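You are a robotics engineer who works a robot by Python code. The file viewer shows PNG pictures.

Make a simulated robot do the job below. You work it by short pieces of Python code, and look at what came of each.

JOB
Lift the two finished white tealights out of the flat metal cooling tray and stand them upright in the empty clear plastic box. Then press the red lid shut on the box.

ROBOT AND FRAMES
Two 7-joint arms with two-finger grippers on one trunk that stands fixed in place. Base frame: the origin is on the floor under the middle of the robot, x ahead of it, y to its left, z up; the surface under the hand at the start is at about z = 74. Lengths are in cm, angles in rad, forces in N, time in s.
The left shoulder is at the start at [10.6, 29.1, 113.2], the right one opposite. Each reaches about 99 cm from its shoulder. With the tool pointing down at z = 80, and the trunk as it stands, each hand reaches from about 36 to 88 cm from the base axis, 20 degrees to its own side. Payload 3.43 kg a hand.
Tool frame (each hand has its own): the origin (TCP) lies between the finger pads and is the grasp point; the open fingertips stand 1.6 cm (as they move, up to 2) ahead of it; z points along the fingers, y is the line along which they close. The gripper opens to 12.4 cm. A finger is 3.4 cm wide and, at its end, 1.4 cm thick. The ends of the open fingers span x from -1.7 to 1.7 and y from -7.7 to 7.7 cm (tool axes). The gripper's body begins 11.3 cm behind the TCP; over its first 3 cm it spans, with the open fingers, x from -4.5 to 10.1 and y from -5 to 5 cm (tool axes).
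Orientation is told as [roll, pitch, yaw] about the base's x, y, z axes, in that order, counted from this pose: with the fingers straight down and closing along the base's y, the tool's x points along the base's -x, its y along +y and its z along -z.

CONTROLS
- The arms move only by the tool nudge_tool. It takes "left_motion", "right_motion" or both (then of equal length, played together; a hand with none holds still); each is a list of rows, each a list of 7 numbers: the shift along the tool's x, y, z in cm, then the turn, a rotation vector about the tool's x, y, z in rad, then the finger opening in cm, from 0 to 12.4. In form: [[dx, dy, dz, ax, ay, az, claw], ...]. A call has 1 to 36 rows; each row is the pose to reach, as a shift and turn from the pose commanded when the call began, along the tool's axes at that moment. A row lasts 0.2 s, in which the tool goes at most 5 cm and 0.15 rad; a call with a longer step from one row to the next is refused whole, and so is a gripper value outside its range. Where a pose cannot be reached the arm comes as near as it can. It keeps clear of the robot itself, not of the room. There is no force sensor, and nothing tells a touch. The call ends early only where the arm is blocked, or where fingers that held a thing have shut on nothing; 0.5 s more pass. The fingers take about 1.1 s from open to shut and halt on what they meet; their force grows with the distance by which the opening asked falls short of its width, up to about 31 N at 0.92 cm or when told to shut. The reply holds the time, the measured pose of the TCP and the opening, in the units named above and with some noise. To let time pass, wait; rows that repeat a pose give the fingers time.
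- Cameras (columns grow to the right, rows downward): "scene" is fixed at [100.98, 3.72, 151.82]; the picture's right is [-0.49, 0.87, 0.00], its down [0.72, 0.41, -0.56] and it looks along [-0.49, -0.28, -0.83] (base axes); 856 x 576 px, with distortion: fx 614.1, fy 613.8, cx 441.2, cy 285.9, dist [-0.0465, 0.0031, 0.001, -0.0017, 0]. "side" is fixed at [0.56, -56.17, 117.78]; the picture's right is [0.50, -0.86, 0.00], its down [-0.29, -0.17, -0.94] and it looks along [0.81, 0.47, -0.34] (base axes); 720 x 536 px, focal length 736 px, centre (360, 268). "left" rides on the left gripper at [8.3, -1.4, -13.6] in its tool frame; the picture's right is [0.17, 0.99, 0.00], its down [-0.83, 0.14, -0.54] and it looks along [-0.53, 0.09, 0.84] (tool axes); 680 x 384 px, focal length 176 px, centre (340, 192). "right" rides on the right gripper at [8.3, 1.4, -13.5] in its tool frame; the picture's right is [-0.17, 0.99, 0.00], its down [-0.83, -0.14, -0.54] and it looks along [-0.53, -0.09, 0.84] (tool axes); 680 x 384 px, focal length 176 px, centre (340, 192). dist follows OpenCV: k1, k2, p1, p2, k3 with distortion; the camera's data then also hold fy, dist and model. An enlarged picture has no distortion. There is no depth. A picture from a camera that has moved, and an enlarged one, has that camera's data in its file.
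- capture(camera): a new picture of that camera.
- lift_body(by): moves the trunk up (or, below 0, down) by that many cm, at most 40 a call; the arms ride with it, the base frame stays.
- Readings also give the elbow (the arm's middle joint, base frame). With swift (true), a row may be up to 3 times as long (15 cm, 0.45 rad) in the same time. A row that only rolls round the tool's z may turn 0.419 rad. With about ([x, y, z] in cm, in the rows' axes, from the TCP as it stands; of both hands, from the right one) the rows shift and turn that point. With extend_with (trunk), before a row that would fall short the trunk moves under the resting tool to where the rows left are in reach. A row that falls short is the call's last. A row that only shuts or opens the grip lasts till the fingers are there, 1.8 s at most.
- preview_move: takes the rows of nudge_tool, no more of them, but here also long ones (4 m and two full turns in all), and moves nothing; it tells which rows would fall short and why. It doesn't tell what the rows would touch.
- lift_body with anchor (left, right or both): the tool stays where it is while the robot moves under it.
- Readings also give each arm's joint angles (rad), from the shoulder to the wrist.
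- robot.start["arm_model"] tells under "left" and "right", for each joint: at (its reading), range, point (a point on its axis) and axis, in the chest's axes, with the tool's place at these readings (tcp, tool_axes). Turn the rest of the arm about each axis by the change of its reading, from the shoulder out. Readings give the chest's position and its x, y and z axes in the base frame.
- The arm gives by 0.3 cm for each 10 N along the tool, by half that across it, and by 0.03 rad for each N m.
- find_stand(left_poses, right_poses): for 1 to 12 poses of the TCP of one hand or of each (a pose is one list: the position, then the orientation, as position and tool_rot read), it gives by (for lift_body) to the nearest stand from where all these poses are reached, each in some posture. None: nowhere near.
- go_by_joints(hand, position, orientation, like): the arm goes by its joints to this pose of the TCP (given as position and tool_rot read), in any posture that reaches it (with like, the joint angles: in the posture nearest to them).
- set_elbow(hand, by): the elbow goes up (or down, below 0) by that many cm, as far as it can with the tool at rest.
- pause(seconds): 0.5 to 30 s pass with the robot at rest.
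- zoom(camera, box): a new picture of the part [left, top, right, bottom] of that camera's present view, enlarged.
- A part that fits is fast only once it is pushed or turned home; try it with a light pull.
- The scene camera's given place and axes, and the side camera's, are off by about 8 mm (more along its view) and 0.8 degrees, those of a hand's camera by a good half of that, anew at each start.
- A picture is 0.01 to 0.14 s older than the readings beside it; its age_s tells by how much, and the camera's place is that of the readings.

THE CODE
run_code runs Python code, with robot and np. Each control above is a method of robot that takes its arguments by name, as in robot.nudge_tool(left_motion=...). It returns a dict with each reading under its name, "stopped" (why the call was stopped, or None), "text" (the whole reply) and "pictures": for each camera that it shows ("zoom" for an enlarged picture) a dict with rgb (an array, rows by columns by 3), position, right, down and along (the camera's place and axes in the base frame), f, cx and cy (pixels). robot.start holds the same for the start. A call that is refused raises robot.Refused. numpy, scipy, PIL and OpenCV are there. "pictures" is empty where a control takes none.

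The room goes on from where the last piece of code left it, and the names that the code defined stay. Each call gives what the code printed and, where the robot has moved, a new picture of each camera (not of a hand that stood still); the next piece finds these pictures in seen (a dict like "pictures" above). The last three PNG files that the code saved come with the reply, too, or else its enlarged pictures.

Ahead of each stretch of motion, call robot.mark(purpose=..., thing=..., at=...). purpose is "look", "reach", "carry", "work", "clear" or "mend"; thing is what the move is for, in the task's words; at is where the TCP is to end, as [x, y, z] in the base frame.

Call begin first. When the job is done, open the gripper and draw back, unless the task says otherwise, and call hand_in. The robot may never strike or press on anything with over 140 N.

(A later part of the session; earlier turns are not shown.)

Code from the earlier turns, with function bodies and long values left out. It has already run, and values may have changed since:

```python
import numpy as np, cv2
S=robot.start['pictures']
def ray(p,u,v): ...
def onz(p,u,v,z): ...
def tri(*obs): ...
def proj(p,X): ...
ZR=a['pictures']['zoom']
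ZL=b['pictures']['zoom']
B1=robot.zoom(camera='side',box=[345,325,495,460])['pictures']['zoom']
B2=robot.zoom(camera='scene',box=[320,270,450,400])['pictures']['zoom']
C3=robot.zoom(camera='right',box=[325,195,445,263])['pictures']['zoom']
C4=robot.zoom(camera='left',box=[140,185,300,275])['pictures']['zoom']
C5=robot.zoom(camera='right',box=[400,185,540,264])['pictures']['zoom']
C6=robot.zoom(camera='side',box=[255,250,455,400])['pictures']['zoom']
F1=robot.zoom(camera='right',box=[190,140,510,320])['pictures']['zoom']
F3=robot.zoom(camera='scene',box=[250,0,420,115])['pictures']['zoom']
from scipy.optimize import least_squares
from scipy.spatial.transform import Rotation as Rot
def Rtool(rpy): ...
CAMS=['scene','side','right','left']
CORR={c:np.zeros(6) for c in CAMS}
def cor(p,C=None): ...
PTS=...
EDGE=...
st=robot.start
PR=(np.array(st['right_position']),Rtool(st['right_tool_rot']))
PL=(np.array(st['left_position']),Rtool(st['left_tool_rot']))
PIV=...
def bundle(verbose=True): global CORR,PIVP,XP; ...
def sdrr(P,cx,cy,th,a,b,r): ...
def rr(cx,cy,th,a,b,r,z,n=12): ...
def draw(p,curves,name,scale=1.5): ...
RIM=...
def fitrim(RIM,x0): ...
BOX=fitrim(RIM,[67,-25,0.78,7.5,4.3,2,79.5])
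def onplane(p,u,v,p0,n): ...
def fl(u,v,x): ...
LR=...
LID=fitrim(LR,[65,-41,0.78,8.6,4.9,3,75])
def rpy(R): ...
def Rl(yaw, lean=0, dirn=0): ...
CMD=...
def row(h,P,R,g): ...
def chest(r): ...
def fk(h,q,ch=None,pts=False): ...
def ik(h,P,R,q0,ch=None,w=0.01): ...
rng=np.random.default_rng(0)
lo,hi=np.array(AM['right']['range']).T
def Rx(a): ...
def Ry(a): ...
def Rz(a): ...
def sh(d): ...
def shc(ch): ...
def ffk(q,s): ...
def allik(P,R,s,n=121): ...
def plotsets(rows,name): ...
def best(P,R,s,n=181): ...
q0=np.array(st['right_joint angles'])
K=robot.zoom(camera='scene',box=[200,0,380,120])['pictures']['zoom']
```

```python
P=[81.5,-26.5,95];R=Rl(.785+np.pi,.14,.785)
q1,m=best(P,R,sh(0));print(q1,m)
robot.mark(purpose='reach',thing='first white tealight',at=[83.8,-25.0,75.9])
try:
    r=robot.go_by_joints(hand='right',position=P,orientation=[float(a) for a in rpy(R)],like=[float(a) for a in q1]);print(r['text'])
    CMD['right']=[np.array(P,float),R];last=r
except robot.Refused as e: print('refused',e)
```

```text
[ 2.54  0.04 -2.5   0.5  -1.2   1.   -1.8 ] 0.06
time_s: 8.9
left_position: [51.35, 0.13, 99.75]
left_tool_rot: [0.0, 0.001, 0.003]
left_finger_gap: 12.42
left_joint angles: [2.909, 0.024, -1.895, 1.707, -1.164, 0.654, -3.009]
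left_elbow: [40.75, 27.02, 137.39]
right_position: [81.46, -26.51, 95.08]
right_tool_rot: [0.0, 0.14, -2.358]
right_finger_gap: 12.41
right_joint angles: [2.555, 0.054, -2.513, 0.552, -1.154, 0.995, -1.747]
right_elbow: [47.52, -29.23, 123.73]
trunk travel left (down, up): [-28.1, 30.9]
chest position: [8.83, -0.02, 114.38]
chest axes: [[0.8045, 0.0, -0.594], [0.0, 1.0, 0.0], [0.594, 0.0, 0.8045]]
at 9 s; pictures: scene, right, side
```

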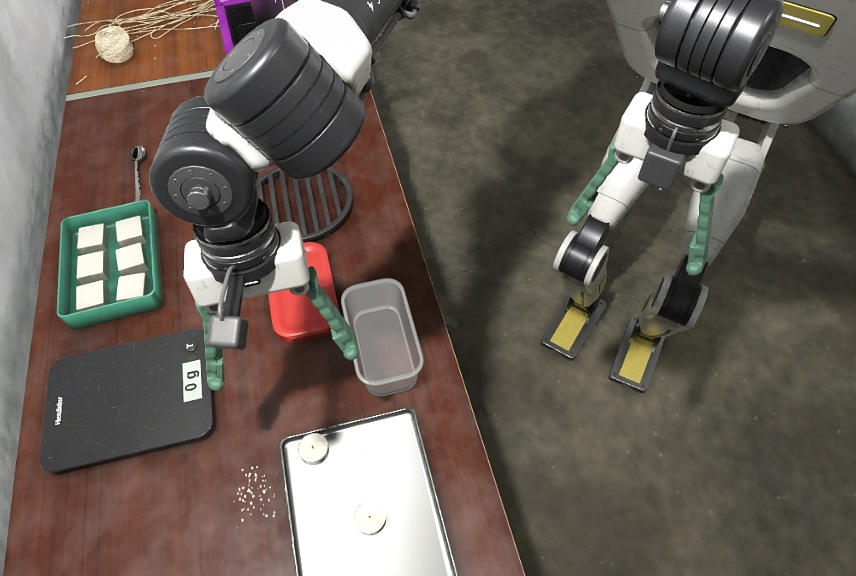

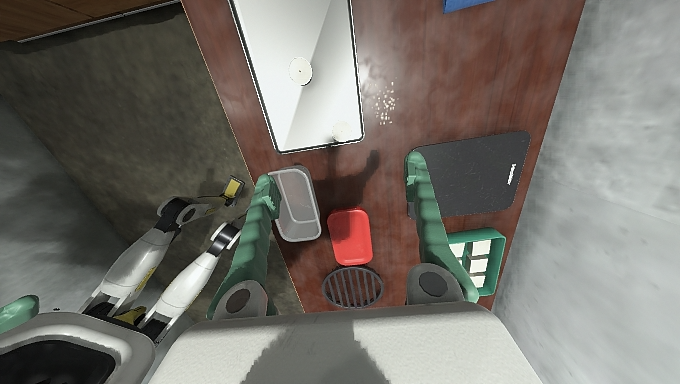

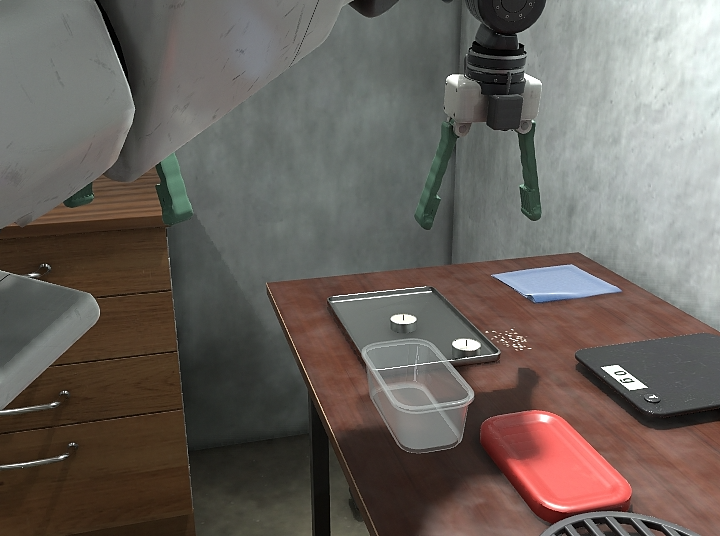

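```python
def zoom(c,b):
    p=robot.zoom(camera=c,box=[float(a) for a in b])['pictures']['zoom'];p['cam']=c;return p
P1=(np.array(r['right_position']),Rtool(r['right_tool_rot']))
H0=seen['right'];H0['cam']='right'
H1=zoom('right',[240,50,420,152]);H2=zoom('side',[400,105,560,235]);H3=zoom('scene',[180,265,375,395])
for n in ('T1b','T1t','T2b','T2t'): print(n,proj(cor(H1),XP[n]))
for sx,p in ((-1,H2),(1,H3)):
    for sy in (1,-1): print(p['cam'],sx,sy,proj(cor(p),P1[0]+P1[1]@(PIVP*[sx,sy,1])))
```

```text
T1b [[392.77 304.42]]
T1t [[391.76 305.1 ]]
T2b [[238.01  80.95]]
T2t [[233.12  75.86]]
side -1 1 [[541.14  80.12]]
side -1 -1 [[285.33  92.45]]
scene 1 1 [[160.7  187.49]]
scene 1 -1 [[532.73 108.7 ]]
at 9 s; pictures: 104_zoom.png, 105_zoom.png, 106_zoom.png
```

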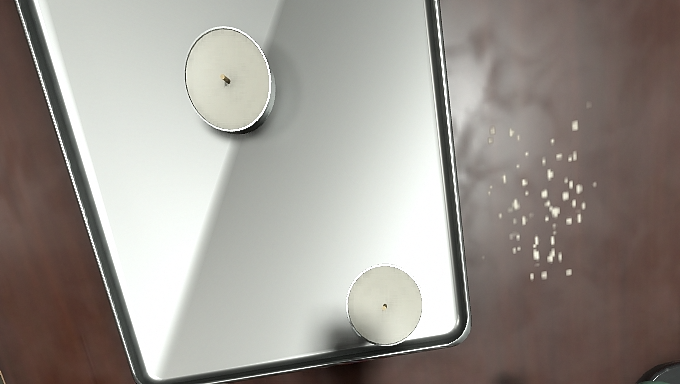

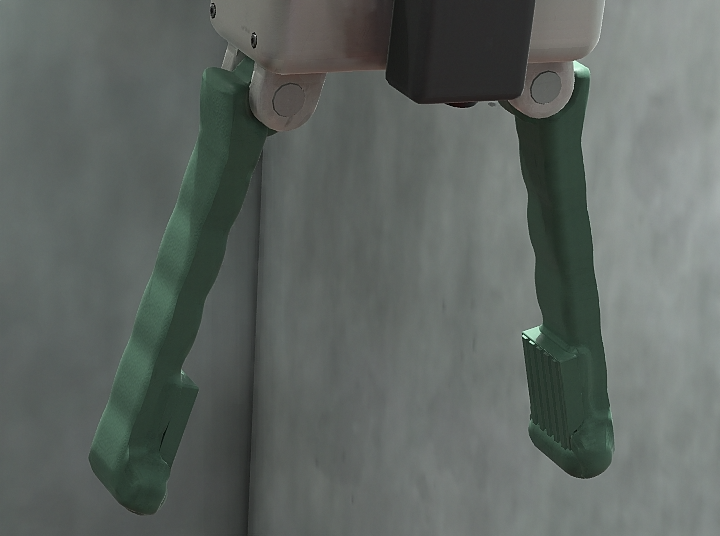

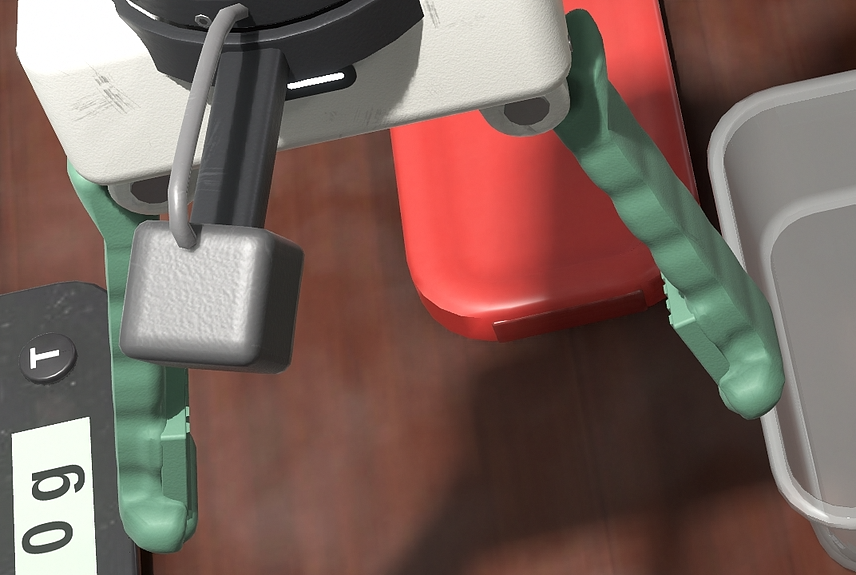

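```python
POSES={'R0':PR,'L0':PL,'R1':P1}
for p in (ZR,C3,C5,F1,S['right']): p['pose']='R0'
for p in (ZL,C4,S['left']): p['pose']='L0'
H0['pose']=H1['pose']='R1'
PIV=[(p,'R0' if P_ is PR else 'L0',*a) for p,P_,*a in PIV]
PIV+=[(H2,'R1',-1,1,546,87),(H2,'R1',-1,-1,289,100),(H3,'R1',1,-1,526,110),(H3,'R1',1,1,152,189)]
PTS['T1b'].append((H1,385,306));PTS['T2b'].append((H1,228.5,82));PTS['T2t'].append((H1,223.5,77))
PERR={}
def cor(p,C=None,E=None):
    c=(C or CORR)[p['cam']];E=PERR if E is None else E
    R=np.stack([p['right'],p['down'],p['along']],1)
    U,_,Vt=np.linalg.svd(R);R=U@Vt
    R2=R@cv2.Rodrigues(c[3:].copy())[0];o=np.array(p['position'])+R@c[:3]
    if p.get('pose') in E:
        e=E[p['pose']];Re=cv2.Rodrigues(e[3:].copy())[0];t=POSES[p['pose']][0];o=t+e[:3]+Re@(o-t);R2=Re@R2
    q=dict(p);q['position']=o;q['right'],q['down'],q['along']=R2.T
    return q
def tpose(k,E=None):
    E=PERR if E is None else E
    t,R=POSES[k];e=E.get(k,np.zeros(6));return t+e[:3],cv2.Rodrigues(e[3:].copy())[0]@R
def bundle(verbose=True):
    global CORR,XP,PIVP,PERR
    names=list(PTS);pn=list(POSES);n0=24+6*len(pn)
    x0=np.concatenate([CORR[c] for c in CAMS]+[np.zeros(6*len(pn))]+[tri(*[(cor(p),u,v) for p,u,v in PTS[n]])[0] for n in names]+[PIVP,[np.pi/4]])
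    lab=[]
    def res(x):
        C={c:x[6*i:6*i+6] for i,c in enumerate(CAMS)};E={c:x[24+6*i:30+6*i] for i,c in enumerate(pn)};r=[];cache={};lab.clear()
        def add(l,v): v=list(np.atleast_1d(v));r.extend(v);lab.extend([l]*len(v))
        def cc(p):
            if id(p) not in cache: cache[id(p)]=cor(p,C,E)
            return cache[id(p)]
        for c in CAMS:
            k=1 if c in('scene','side') else .55
            add(c,C[c]/(np.array([.5,.5,.8,.009,.009,.009])*k))
        for c in pn: add(c,E[c]/np.array([.06]*3+[.002]*3))
        g=lambda n:x[n0+3*names.index(n):][:3]
        for n in names:
            for p,u,v in PTS[n]: add(n+p['cam'],(proj(cc(p),g(n))[0]-[u,v])/0.8)
        pv=x[-4:-1]
        for p,k,sx,sy,u,v in PIV:
            t,R=tpose(k,E);X=t+R@(pv*[sx,sy,1])
            add('piv'+k+p['cam'],(proj(cc(p),X)[0]-[u,v])/np.hypot(1.2,0.015*p['f']/np.linalg.norm(X-p['position'])))
        TC=g('TC');n=np.array([-np.sin(x[-1]),np.cos(x[-1]),0])
        for p,u,v in EDGE: add('edge',(onz(cc(p),u,v,TC[2])-TC)@n/(0.08 if p['f']>300 else .2))
        add('flat',[(g('A')[2]-g(k)[2])/0.02 for k in 'BCD']+[(g('T1b')[2]-g('T2b')[2])/0.03])
        return np.array(r)
    s=least_squares(res,x0,loss='soft_l1',f_scale=2,x_scale='jac',max_nfev=25)
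    cov=np.linalg.inv(s.jac.T@s.jac);sd=np.sqrt(np.diag(cov))
    CORR={c:s.x[6*i:6*i+6] for i,c in enumerate(CAMS)};PERR={c:s.x[24+6*i:30+6*i] for i,c in enumerate(pn)}
    XP={n:s.x[n0+3*i:n0+3+3*i] for i,n in enumerate(names)};PIVP=s.x[-4:-1]
    if verbose:
        for c in CAMS: print(c,CORR[c][:3],np.degrees(CORR[c][3:]))
        for c in pn: print(c,PERR[c][:3],np.degrees(PERR[c][3:]))
        for i,n in enumerate(names): print(n,XP[n],sd[n0+3*i:n0+3+3*i])
        print('piv',PIVP,sd[-4:-1],'edge',np.degrees(s.x[-1]),'cost',s.cost,len(s.fun));print([(l,round(f,1)) for l,f in zip(lab,s.fun) if abs(f)>1.6])
bundle()
t,R=tpose('R1')
for u,v,x in [(145,515,-1.1),(167,485,-1.3),(585,478,-1.1),(529,430,1.0),(613,450,-1.2),(89,455,1.2)]:
    print(R.T@(onplane(H2,u,v,t+R@[x,0,0],R[:,0])-t))
BOX=fitrim(RIM,BOX);LID=fitrim(LR,LID)
```

```text
scene [-0.06 -0.45  1.54] [ 0.95 -0.21 -0.59]
side [-0.15  0.26 -0.71] [-0.01  0.59  0.46]
right [ 0.11  0.32 -0.09] [-0.03  0.01 -0.13]
left [-0.11 -0.25 -0.17] [-0.26  0.08 -0.28]
R0 [0.01 0.02 0.02] [-0.08 -0.    0.01]
L0 [-0.01 -0.    0.05] [-0.01 -0.04  0.03]
R1 [ 0.01 -0.02 -0.08] [-0.01 -0.06 -0.01]
A [ 85.64 -41.87  75.37] [0.09 0.07 0.26]
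B [ 87.33 -43.57  75.37] [0.09 0.07 0.26]
C [ 83.09 -47.81  75.38] [0.09 0.08 0.26]
D [ 81.4  -46.1   75.37] [0.08 0.07 0.26]
T1b [ 83.64 -24.91  75.21] [0.07 0.06 0.26]
T1t [ 83.65 -24.86  76.02] [0.08 0.06 0.26]
T2b [ 87.19 -13.86  75.21] [0.08 0.07 0.26]
T2t [ 87.2  -13.82  76.04] [0.08 0.07 0.26]
TC [93.46 15.12 73.47] [0.23 0.19 0.28]
piv [  1.42   3.8  -10.08] [0.05 0.01 0.23] edge 44.96058927455877 cost 31.380318101873076 158
[('scene', np.float64(1.9)), ('scene', np.float64(1.8)), ('T1tside', np.float64(1.7)), ('T1tright', np.float64(1.8)), ('T2bleft', np.float64(1.6)), ('T2tside', np.float64(1.9)), ('T2tright', np.float64(1.8)), ('TCleft', np.float64(2.3))]
[-1.1  -6.84  2.06]
[-1.3  -6.33  1.08]
[-1.1   7.04  2.08]
[1.   6.14 1.34]
[-1.2   7.76  1.19]
[ 1.2  -7.81  1.09]
[ 66.48 -25.43   0.79   8.18   4.49   2.57  79.46] 45.009651789271345 [-0.   -0.01  0.   -0.01  0.   -0.    0.05 -0.01 -0.03 -0.   -0.01  0.04
 -0.03  0.   -0.01  0.03  0.02 -0.02  0.04 -0.06  0.    0.04 -0.04  0.04
 -0.05  0.03  0.05 -0.05]
[ 64.3  -41.73   0.78   8.44   4.84   2.84  75.04] 44.90286468685006 [-0.   -0.02 -0.03  0.07  0.03 -0.   -0.02 -0.03 -0.08 -0.02  0.02 -0.02
 -0.04 -0.    0.07  0.02 -0.02  0.04  0.02  0.04  0.09  0.05 -0.02 -0.04
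 -0.12 -0.02 -0.02 -0.03 -0.01  0.09  0.02 -0.05 -0.    0.11  0.15 -0.02
  0.01 -0.1  -0.1   0.02]
at 9 s; pictures: none, as the robot has not moved
```

```python
U=np.array([1,1,0])/2**.5;V=np.array([1,-1,0])/2**.5;UP=np.array([0,0,1.])
d=XP['T2b']-cor(C6)['position'];d[2]=0;d/=np.linalg.norm(d)
print('T2 front top/bottom',onplane(C6,533,264.5,XP['T2b']-1.9*d,d),onplane(C6,533,297,XP['T2b']-1.88*d,d))
P=[onz(cor(H1),u,v,75.35) for u,v in [(346,306),(423,304),(385,263.5),(385,346)]];T1=np.mean(P,0);print(T1,np.linalg.norm(P[0]-P[1]),np.linalg.norm(P[2]-P[3]))
for u,v in [(468,300),(464,300),(388,349),(388,353)]:
    X=onz(cor(H1),u,v,74.8)-T1;print(X@U,X@V)
r=robot.lift_body(by=-10);print(r['text']);last=r
```

```text
T2 front top/bottom [ 85.47 -14.68  75.41] [ 85.5  -14.69  74.  ]
[ 83.66 -24.86  75.35] 3.7951512963256158 3.8610708837074066
-0.46644169559191184 4.11618861912138
-0.434557783459229 3.920187504164647
-2.1828562283344604 -0.1862290468890374
-2.381455475871656 -0.2176337684285563
time_s: 10.8
left_position: [51.11, 0.18, 89.86]
left_tool_rot: [0.002, -0.003, 0.001]
left_finger_gap: 12.42
left_joint angles: [2.887, 0.061, -1.682, 1.759, -1.379, 0.564, -2.991]
left_elbow: [45.62, 28.44, 123.56]
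right_position: [81.48, -26.47, 85.14]
right_tool_rot: [0.002, 0.147, -2.359]
right_finger_gap: 12.41
right_joint angles: [2.789, 0.19, -2.463, 0.939, -0.995, 0.843, -1.51]
right_elbow: [47.73, -34.34, 118.54]
trunk travel left (down, up): [-18.1, 40.9]
chest position: [11.63, -0.05, 103.96]
chest axes: [[0.7495, 0.0002, -0.662], [0.0, 1.0, 0.0002], [0.662, -0.0001, 0.7495]]
at 11 s; pictures: scene, right, left, side
```

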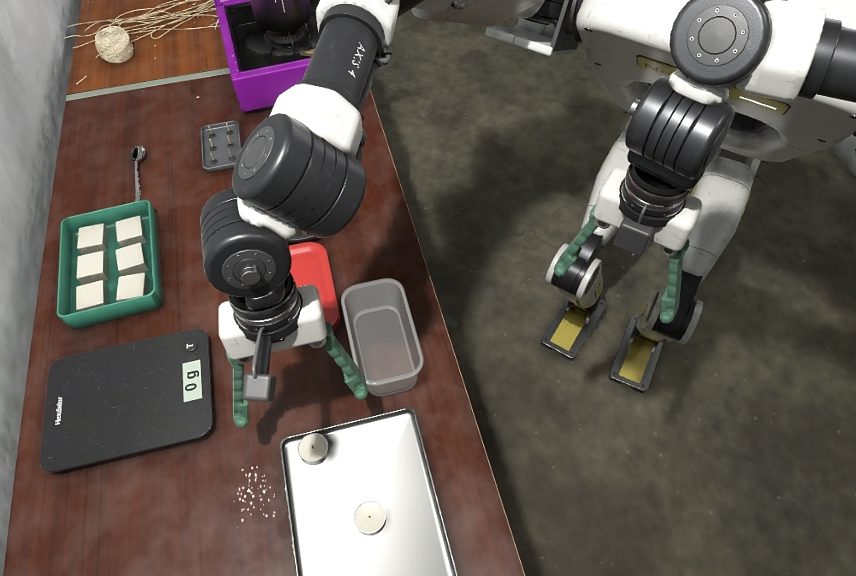

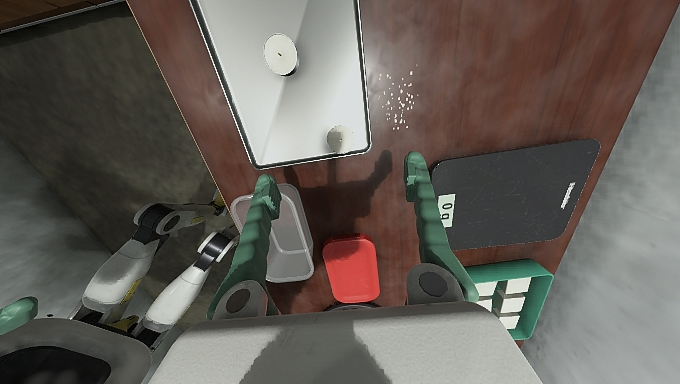

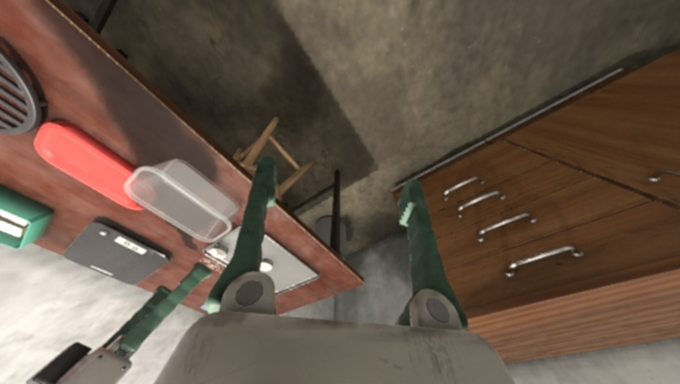

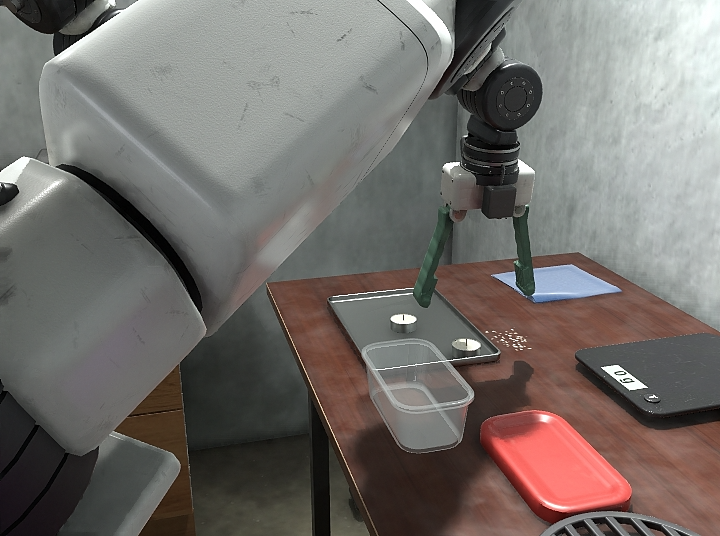

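```python
CMD['right'][0]=np.array([81.5,-26.5,85.])
BZ=1.73
def tcp(bulb,R): return np.array(bulb,float)-BZ*R[:,2]
BC=np.array([BOX[0],BOX[1],0.])
T1=np.array([83.65,-24.88,0]);T2=np.array([87.19,-13.86,0])
def route(l1,l2,first=-1):
    W=[]
    for T,yaw,l,s in ((T1+.15*U,.785,l1,first),(T2,.2,l2,-first)):
        R=Rl(yaw+np.pi,l,yaw);Rb=Rl(-.785+np.pi,l,-.785);B=BC+s*3*U
        W+=[(tcp(T+UP*78.5,R),R),(tcp(T+UP*75,R),R),(tcp(T+UP*79,R),R),(tcp(B+UP*82,Rb),Rb),(tcp(B+UP*74.8,Rb),Rb),(tcp(B+UP*82,Rb),Rb)]
    R=Rl(.785+np.pi)
    W+=[([64.3,-41.7,82],R),([64.3,-41.7,76],R),([64.3,-41.7,83.5],R),([66.5,-25.4,83.5],R),([66.5,-25.4,80.5],R)]
    return W
for l1,l2,f in ((.12,.22,-1),(.12,.22,1),(.14,.25,-1)):
    W=route(l1,l2,f)
    print(l1,l2,f,robot.preview_move(right_motion=[row('right',P,R,4.4) for P,R in W])['text'])
    print([best(P,R,shc(chest(last)))[1] for P,R in W])
```

```text
0.12 0.22 -1 right hand would fall short: row 7, 8, 9 (row 7: the arm would meet the robot's body; short by 2.3 cm and 0.087 rad; another posture of the arm reaches the last pose; with extend_with the robot looks for a place from which the rows are in reach)
[np.float64(0.18), np.float64(0.24), np.float64(0.17), np.float64(0.1), np.float64(0.17), np.float64(0.1), np.float64(0.11), np.float64(0.17), np.float64(0.1), np.float64(0.12), np.float64(0.2), np.float64(0.12), np.float64(0.05), np.float64(0.16), np.float64(0.05), np.float64(0.11), np.float64(0.16)]
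0.12 0.22 1 right hand would fall short: row 7, 8, 9 (row 7: the arm would meet the robot's body; short by 2.5 cm and 0.122 rad; another posture of the arm reaches the last pose; with extend_with the robot looks for a place from which the rows are in reach)
[np.float64(0.18), np.float64(0.24), np.float64(0.17), np.float64(0.11), np.float64(0.22), np.float64(0.11), np.float64(0.11), np.float64(0.17), np.float64(0.1), np.float64(0.04), np.float64(0.19), np.float64(0.04), np.float64(0.05), np.float64(0.16), np.float64(0.05), np.float64(0.11), np.float64(0.16)]
0.14 0.25 -1 right hand would fall short: row 7, 8, 9 (row 7: the arm would meet the robot's body; short by 1.1 cm and 0.035 rad; another posture of the arm reaches the last pose; with extend_with the robot looks for a place from which the rows are in reach)
[np.float64(0.25), np.float64(0.29), np.float64(0.24), np.float64(0.05), np.float64(0.19), np.float64(0.05), np.float64(0.29), np.float64(0.31), np.float64(0.28), np.float64(0.1), np.float64(0.19), np.float64(0.1), np.float64(0.05), np.float64(0.16), np.float64(0.05), np.float64(0.11), np.float64(0.16)]
at 11 s; pictures: scene, side
```

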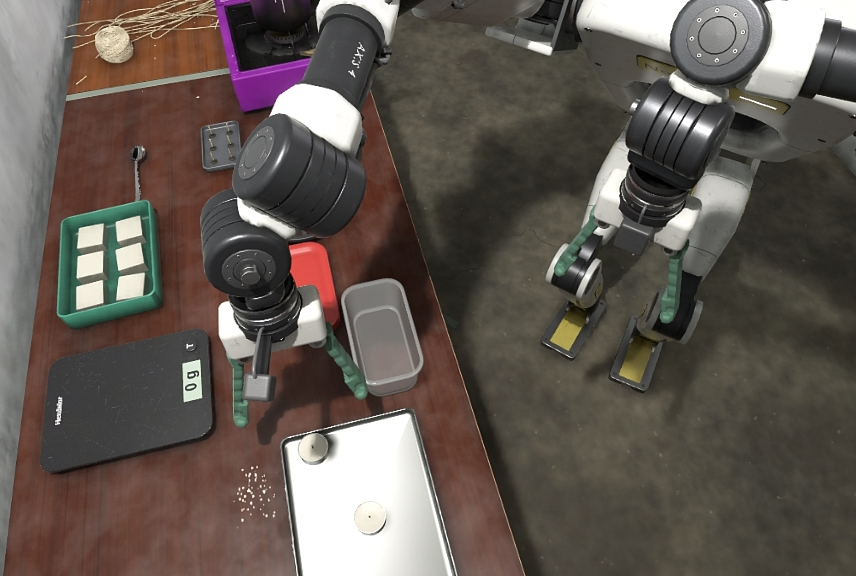

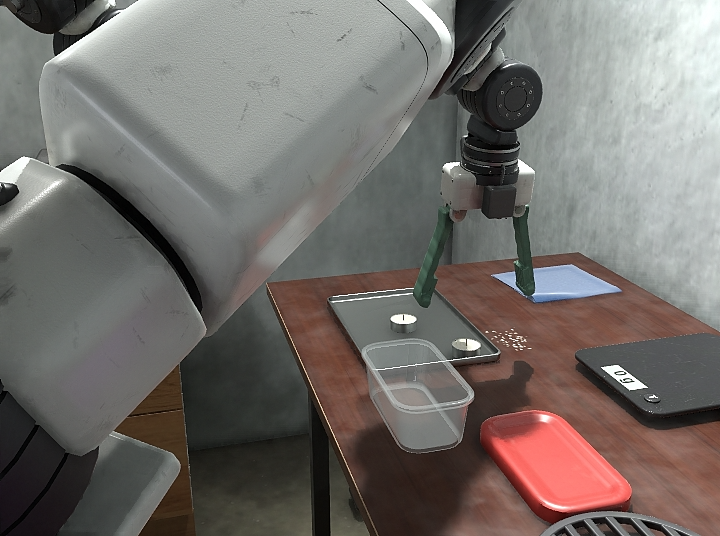

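```python
W0=route(.12,.22,-1)[:6]
for yaw in (.2,.35,.5,.65,.785):
  for l in (.22,.24,.26,.28,.30):
    R=Rl(yaw+np.pi,l,yaw)
    W=W0+[(tcp(T2+UP*78.5,R)-.8*U,R),(tcp(T2+UP*75,R),R),(tcp(T2+UP*79,R)-U,R)]
    t=robot.preview_move(right_motion=[row('right',P,R,4.4) for P,R in W])['text']
    print(yaw,l,t[:130],best(W[7][0],R,shc(chest(last)))[0])
    if 'short' not in t: break
```

```text
0.2 0.22 right hand would fall short: row 7, 8, 9 (row 7: the arm would meet the robot's body; short by 1.3 cm and 0.052 rad; another postu [ 2.47 -0.16 -2.39  0.39 -1.1   0.75 -1.  ]
0.2 0.24 right hand would fall short: row 7, 8 (row 7: the arm would meet the robot's body; short by 0.6 cm and 0.017 rad; another posture  [ 2.49 -0.11 -2.28  0.49 -1.11  0.62 -1.  ]
0.2 0.26 right hand would fall short: row 8 (row 8: the arm would meet the robot's body; short by 1.2 cm and 0.0 rad; another posture of th [ 2.51 -0.06 -2.22  0.59 -1.09  0.53 -0.97]
0.2 0.28 every row is in reach [ 2.52 -0.02 -2.19  0.67 -1.07  0.47 -0.93]
0.35 0.22 right hand would fall short: row 7, 8 (row 7: the arm would meet the robot's body; short by 0.9 cm and 0.035 rad; another posture  [ 2.46 -0.15 -2.38  0.38 -1.09  0.77 -1.17]
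0.35 0.24 right hand would fall short: row 8 (row 8: the arm would meet the robot's body; short by 2.3 cm and 0.0 rad; another posture of th [ 2.48 -0.1  -2.26  0.48 -1.11  0.64 -1.17]
0.35 0.26 every row is in reach [ 2.5  -0.04 -2.2   0.58 -1.09  0.55 -1.13]
0.5 0.22 every row is in reach [ 2.46 -0.14 -2.4   0.38 -1.06  0.81 -1.3 ]
0.65 0.22 every row is in reach [ 2.47 -0.13 -2.44  0.39 -1.    0.88 -1.4 ]
0.785 0.22 every row is in reach [ 2.47 -0.12 -2.5   0.41 -0.92  0.95 -1.47]
at 11 s; pictures: scene, side
```

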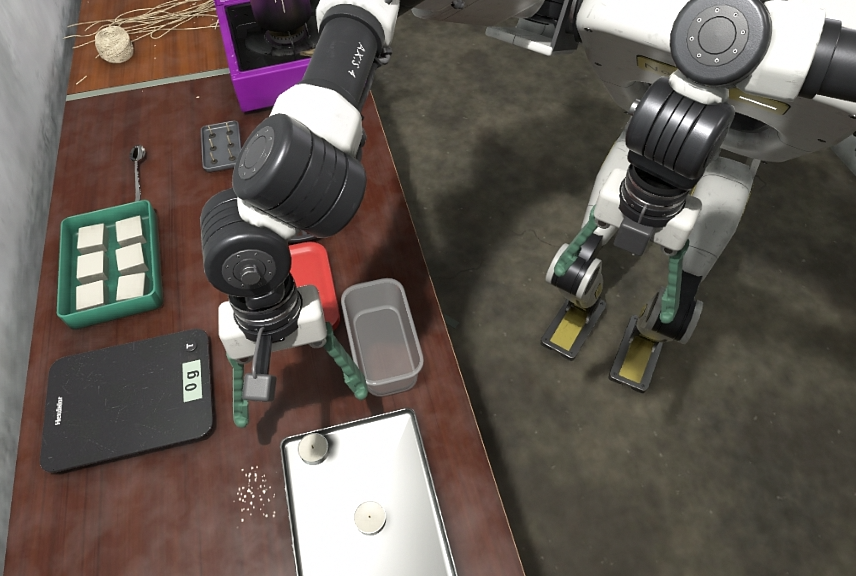

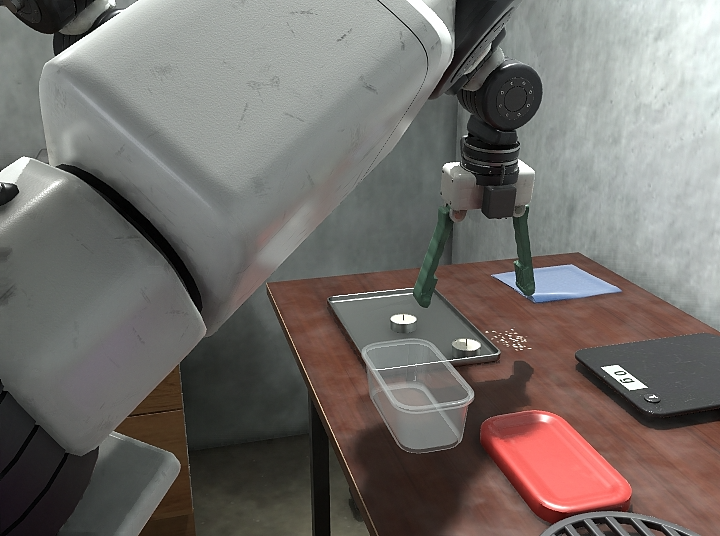

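```python
def slerp(Ra,Rb,t): return Ra@Rot.from_rotvec(t*Rot.from_matrix(Ra.T@Rb).as_rotvec()).as_matrix()
ease=lambda t:0.5-0.5*np.cos(np.pi*t)
def line(a,b,n,e=ease):
    return [(np.array(a[0])+(np.array(b[0])-a[0])*e(t),slerp(a[1],b[1],e(t)),a[2]+(b[2]-a[2])*min(1,t*1.25)) for t in np.arange(1,n+1)/n]
GAP={'right':12.4,'left':12.4}
def cur(h='right'): return (CMD[h][0].copy(),CMD[h][1].copy(),GAP[h])
def play(W,h='right',check=True,**kw):
    global last
    rows=[row(h,*w) for w in W]
    if check:
        t=robot.preview_move(**{h+'_motion':rows})['text']
        if 'short' in t: print('NOT MOVED',t);return None
    r=robot.nudge_tool(**{h+'_motion':rows},**kw);last=r
    CMD[h]=[np.array(W[-1][0],float),W[-1][1]];GAP[h]=W[-1][2]
    print('t',r['time_s'],'stopped',r['stopped'],'pos',r[h+'_position'],'err',np.array(r[h+'_position'])-W[-1][0],'roterr(mrad)',1000*Rot.from_matrix(Rtool(r[h+'_tool_rot'])@W[-1][1].T).as_rotvec(),'gap',r[h+'_finger_gap'],'q',r[h+'_joint angles'],'chest',r['chest position'])
    return r
def meas(h='right'): return np.array(last[h+'_position'],float),Rtool(last[h+'_tool_rot'])
def around(c,X,w):
    p=robot.capture(camera=c)['pictures'][c];p['cam']=c
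    u,v=proj(cor(p),X)[0];H,W=p['rgb'].shape[:2];h=w*H/W
    u=np.clip(u,w/2,W-w/2);v=np.clip(v,h/2,H-h/2)
    return zoom(c,[u-w/2,v-h/2,u+w/2,v+h/2])
R1=Rl(.785+np.pi,.12,.785)
G=tcp(T1+.15*U+UP*75.0,R1)
robot.mark(purpose='reach',thing='first white tealight',at=[float(a) for a in G])
play(line(cur(),(G+UP*2.0,R1,4.5),7))
A1=around('right',T1+UP*76,114);A2=around('side',T1+UP*77,120);A3=around('scene',T1+UP*76,143)
```

```text
t 12.6 stopped None pos [83.69, -24.83, 78.69] err [ 0.08  0.09 -0.03] roterr(mrad) [ 2.82 -2.83 -2.41] gap 4.53 q [2.587, 0.091, -2.398, 0.658, -1.112, 0.822, -1.665] chest [11.63, 0.01, 104.06]
at 13 s; pictures: scene, right, side, 127_zoom.png, 129_zoom.png, 131_zoom.png
```

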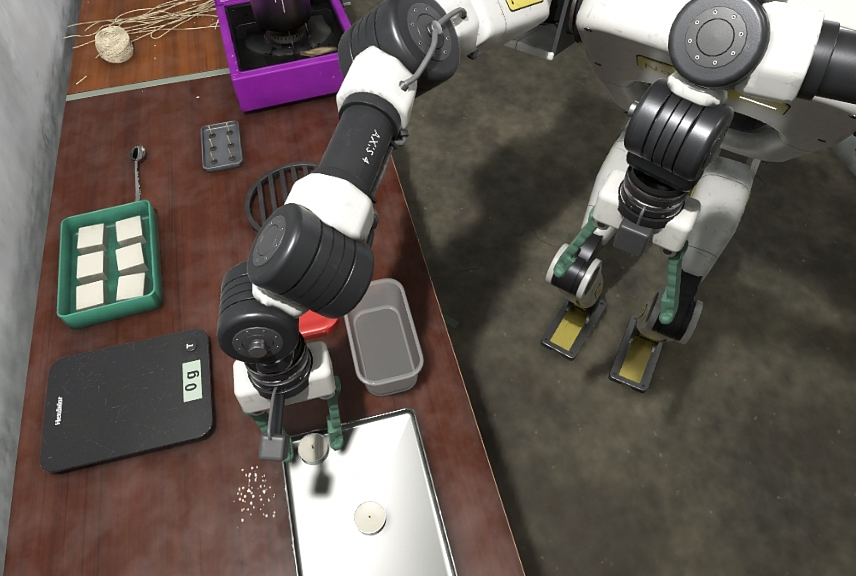

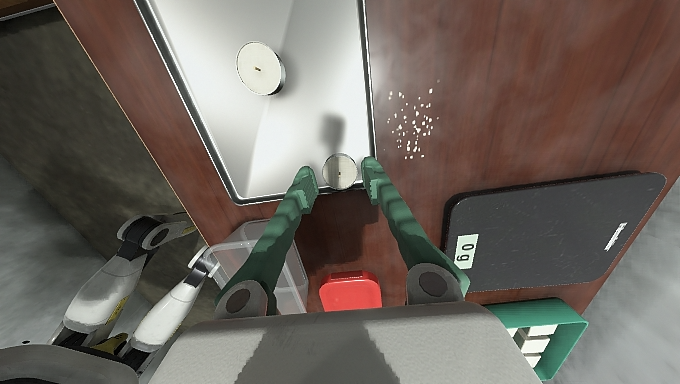

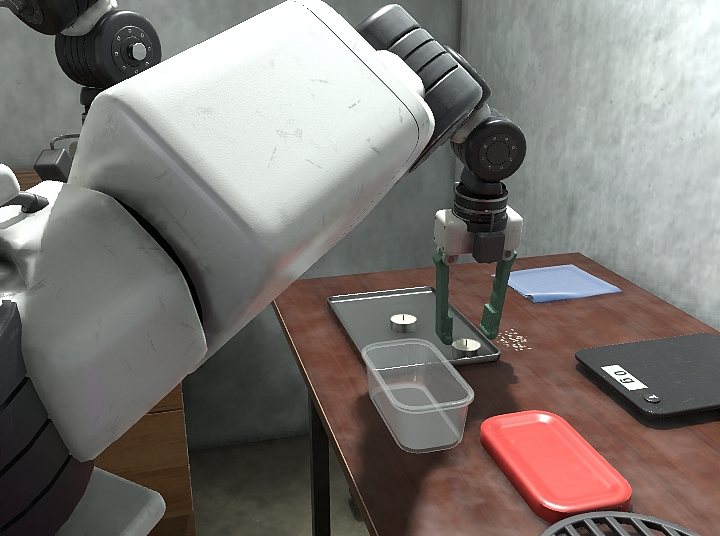

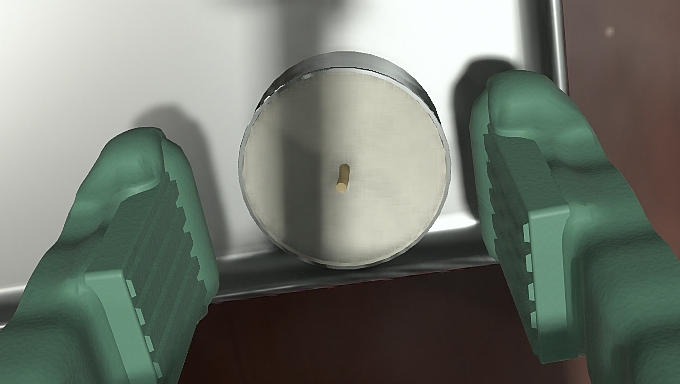

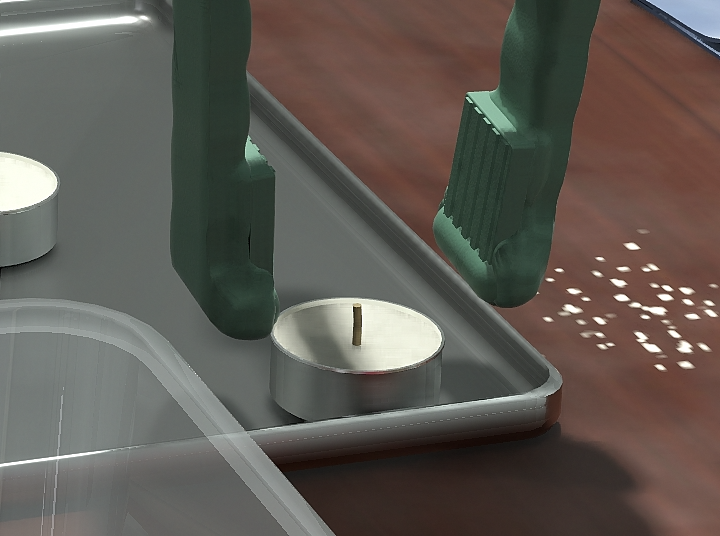

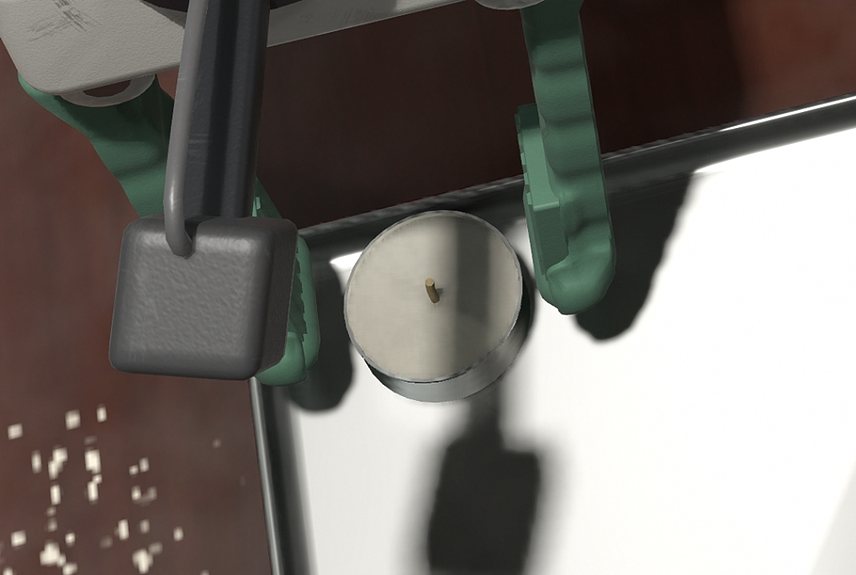

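```python
t,R=meas()
print('wick top',proj(cor(A1),XP['T1t']),'seen (341,187); base',proj(cor(A1),XP['T1b']),'seen (345,169)')
print('T1 by hand cam',onz(cor(A1),345,169,75.21))
X,e=tri((cor(A1),530,213),(cor(A2),467,93));print('pad corner',R.T@(X-t),e)
def capsule(p,t,R,y,z=BZ,r=.73,hx=1.0):
    d=rng.normal(size=(1500,3));d/=np.linalg.norm(d,axis=1)[:,None]
    P=np.r_[d*r+[hx,y,z],d*r+[-hx,y,z]]@R.T+t
    i=cv2.convexHull(proj(cor(p),P).astype(np.float32),returnPoints=False)[:,0];return P[i]
for p,n in((A1,'b1.png'),(A2,'b2.png'),(A3,'b3.png')):
    draw(p,[capsule(p,t,R,3.0),capsule(p,t,R,-3.0),rr(*T1[:2],0,1.92,1.92,1.92,75.38),rr(*T1[:2],0,1.9,1.9,1.9,73.95)],n)
```

```text
wick top [[338.95 191.69]] seen (341,187); base [[342.03 178.12]] seen (345,169)
T1 by hand cam [ 83.82 -24.85  75.21]
pad corner [ 1.12  2.81 -1.64] [0.02, 0.02]
at 13 s; pictures: b1.png, b2.png, b3.png
```

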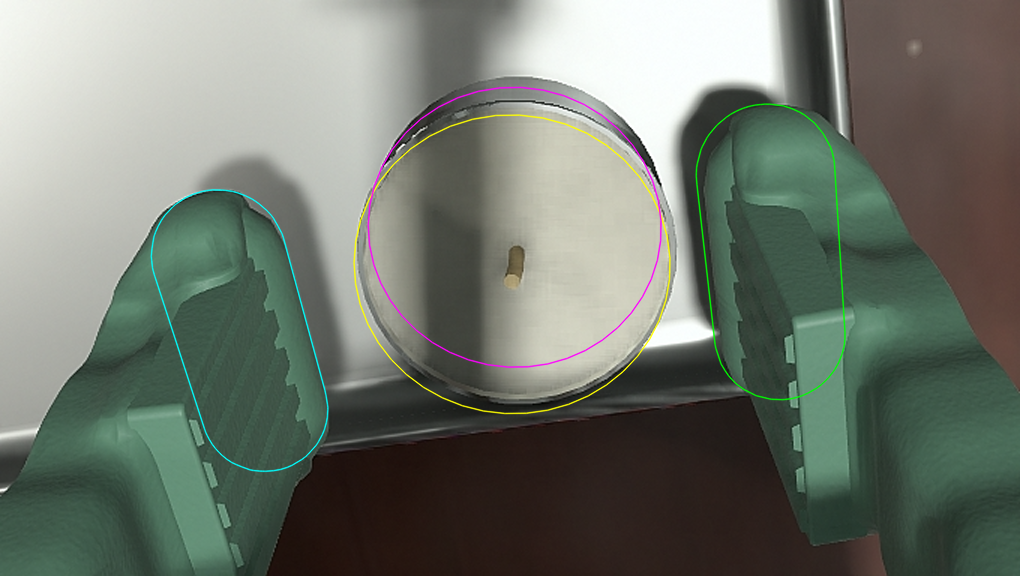

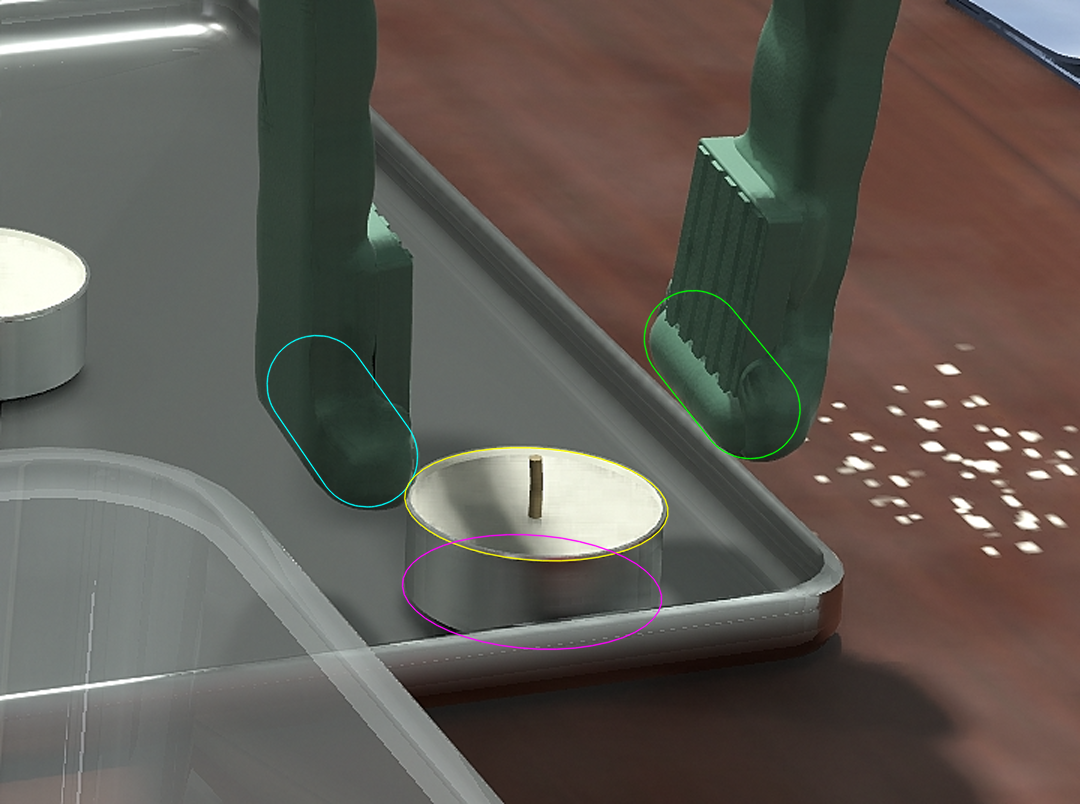

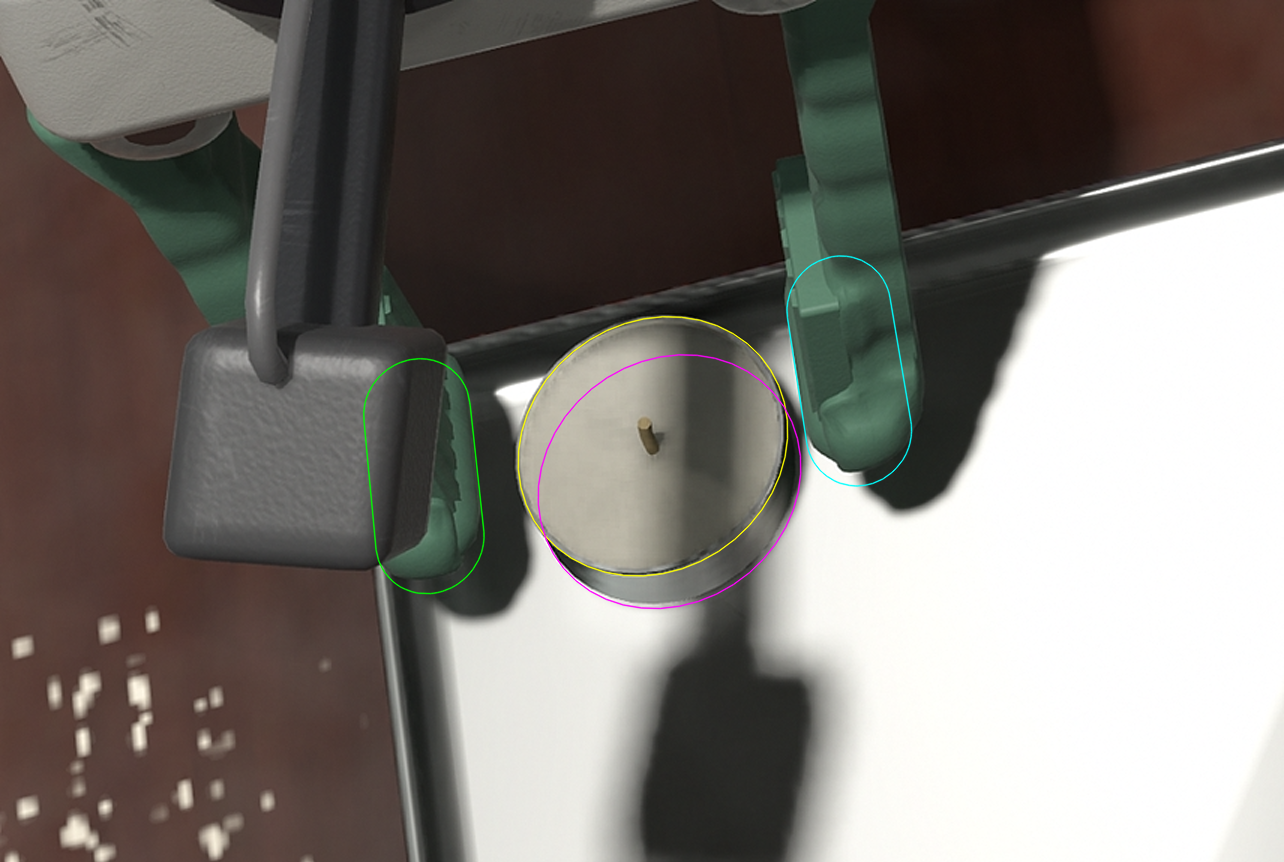

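```python
G=G-0.03*UP
W=line(cur(),(G,R1,4.5),4)+[(G,R1,3.25)]
play(W)
A1=around('right',T1+UP*75,114);A2=around('side',T1+UP*76,120)
```

```text
t 14.1 stopped None pos [83.49, -24.84, 76.67] err [-0.12  0.08 -0.02] roterr(mrad) [ 1.41 -1.42 -2.41] gap 3.67 q [2.559, 0.105, -2.374, 0.675, -1.093, 0.777, -1.653] chest [11.65, 0.02, 104.05]
at 14 s; pictures: scene, right, side, 136_zoom.png, 138_zoom.png
```

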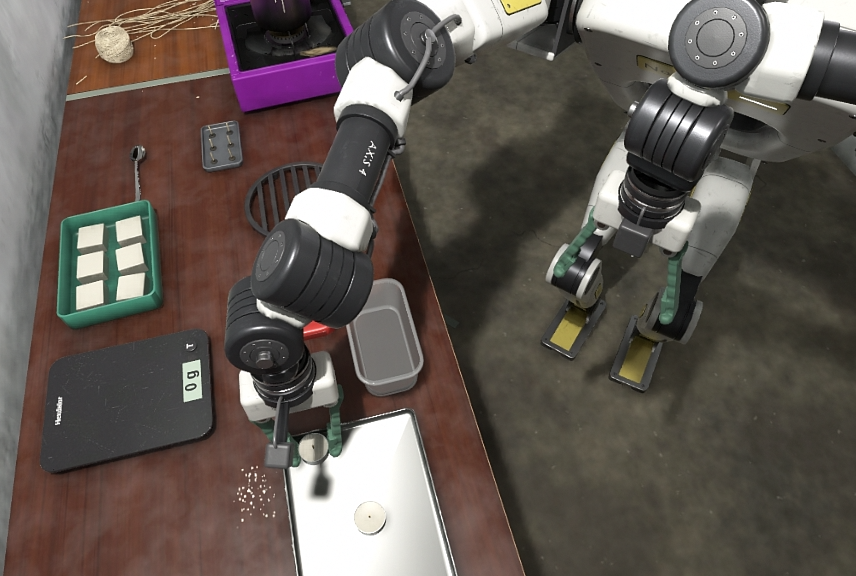

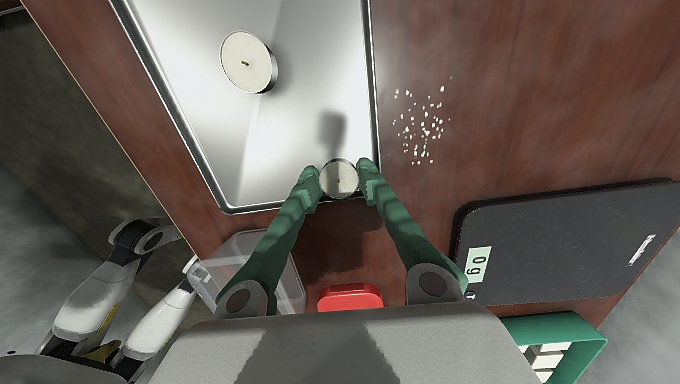

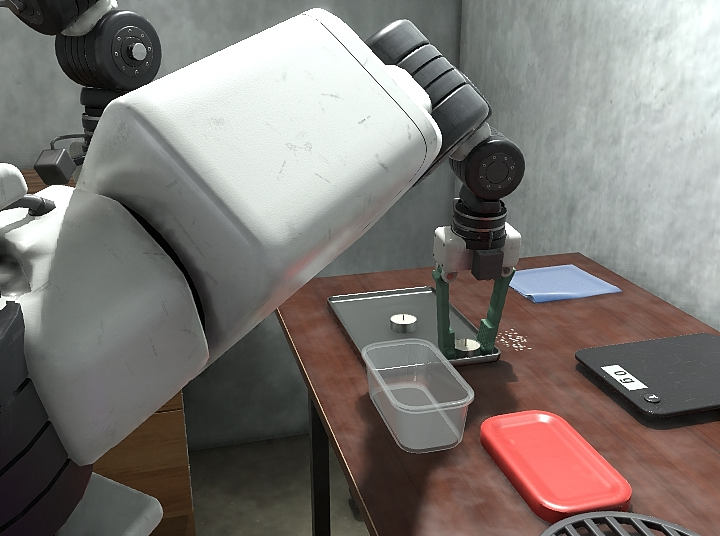

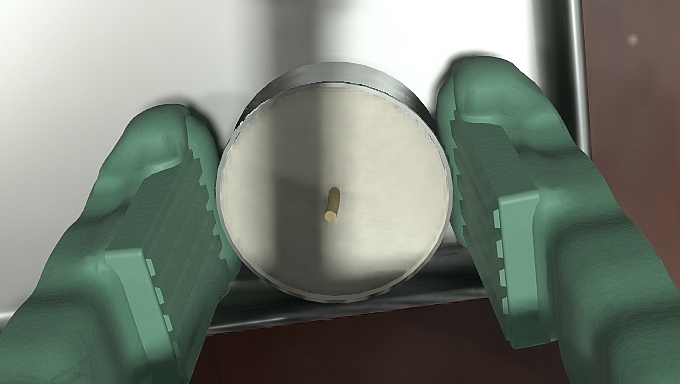

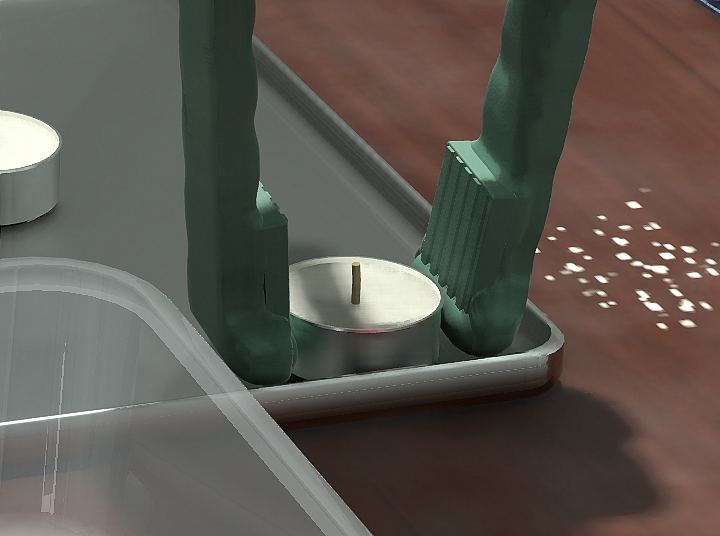

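```python
FL=[(B2,u,v) for u,v in [(299,230),(310,205),(345,190),(430,172),(465,178),(485,205),(518,320),(549,440),(351,486),(327,370)]]+[(B1,u,v) for u,v in [(175,283),(190,266),(250,255),(325,248),(365,258),(390,285),(510,450),(500,465),(440,483),(355,492),(300,480),(280,455)]]
F=fitrim(FL,[66.5,-25.4,.785,6.7,3.1,1.5,73.7])
t,R=CMD['right']
for u,v in [(596,0),(583,70),(570,130),(556,200),(543,230),(532,270),(524,320),(512,345)]:
    X=R.T@(onplane(A2,u,v,t+R@[-1.0,0,0],R[:,0])-t);print(X)
IN=[(B2,u,v) for u,v in [(310,80),(400,61),(480,475),(420,488),(283,300),(545,260)]]
for p,u,v in IN:
    X=onz(cor(p),u,v,79.3)-BC;print(round(X@U,2),round(X@V,2))
```

```text
[ 66.33 -25.53   0.8    6.54   3.16   1.73  73.82] 46.01598271616826 [-0.02  0.09  0.03 -0.03  0.04  0.03  0.01 -0.11  0.17  0.04  0.08  0.13
  0.02 -0.13 -0.12 -0.09 -0.01  0.01  0.06 -0.15 -0.04 -0.03]
[-1.    4.38 -6.03]
[-1.    4.28 -4.32]
[-1.    4.16 -2.85]
[-1.    4.04 -1.09]
[-1.    3.82 -0.36]
[-1.    3.68  0.65]
[-1.    3.64  1.95]
[-1.    3.42  2.57]
-7.55 1.73
-7.54 -1.22
7.62 -0.48
7.58 1.3
0.31 4.03
0.98 -4.01
at 14 s; pictures: none, as the robot has not moved
```

```python
def trap(t,a=.3):
    t=np.clip(t,0,1);v=1/(1-a)
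    return v*t*t/(2*a) if t<a else (1-v*(1-t)**2/(2*a) if t>1-a else v*(t-a/2))
def arc(a,b,top,n,nup,h0,h1,ndown,g0=0,g1=None):
    W=[];g1=g1 or n
    for i in range(1,n+1):
        s=trap((i-h0)/(h1-h0))
        P=np.array(a[0])+(np.array(b[0])-a[0])*s
        P[2]=a[0][2]+(top-a[0][2])*ease(min(1,i/nup))+(b[0][2]-top)*ease(np.clip((i-(n-ndown))/ndown,0,1))
        W.append((P,slerp(a[1],b[1],s),a[2]+(b[2]-a[2])*float(np.clip((i-g0)/(g1-g0),0,1))))
    return W
Rb=Rl(-.785+np.pi,.12,-.785)
Bp=tcp(BC-2.95*U+0.1*V+UP*74.85,Rb)
robot.mark(purpose='carry',thing='first white tealight',at=[float(a) for a in Bp])
W=arc(cur(),(Bp+UP*6.0,Rb,3.25),Bp[2]+7.3,19,7,2,17,4)
for w in W: print(np.round([(w[0]-BC)@U,(w[0]-BC)@V,w[0][2]-2.75],1),end=' ')
play(W)
X=Bp+UP*3
A1=around('right',X,260);A2=around('side',X,180);A3=around('scene',X,200)
```

```text
[12.5 11.8 74.3] [12.5 11.8 75.3] [12.3 11.6 76.7] [11.8 11.2 78.3] [11.  10.6 79.8] [ 9.9  9.7 80.8] [ 8.4  8.6 81.1] [ 7.   7.5 81.1] [ 5.5  6.4 81.1] [ 4.   5.3 81.1] [ 2.6  4.1 81.1] [ 1.1  3.  81.1] [-0.3  1.9 81.1] [-1.5  1.  81.1] [-2.3  0.4 81.1] [-2.8  0.  80.9] [-3.  -0.1 80.5] [-3.  -0.1 80. ] [-3.  -0.1 79.8] t 18.4 stopped None pos [64.26, -27.46, 82.59] err [-0.06 -0.02  0.02] roterr(mrad) [-0.7   0.7   0.29] gap 3.67 q [2.815, 0.534, -2.005, 1.751, -1.388, 0.295, 0.365] chest [11.64, 0.02, 104.07]
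at 18 s; pictures: scene, right, side, 143_zoom.png, 145_zoom.png, 147_zoom.png
```

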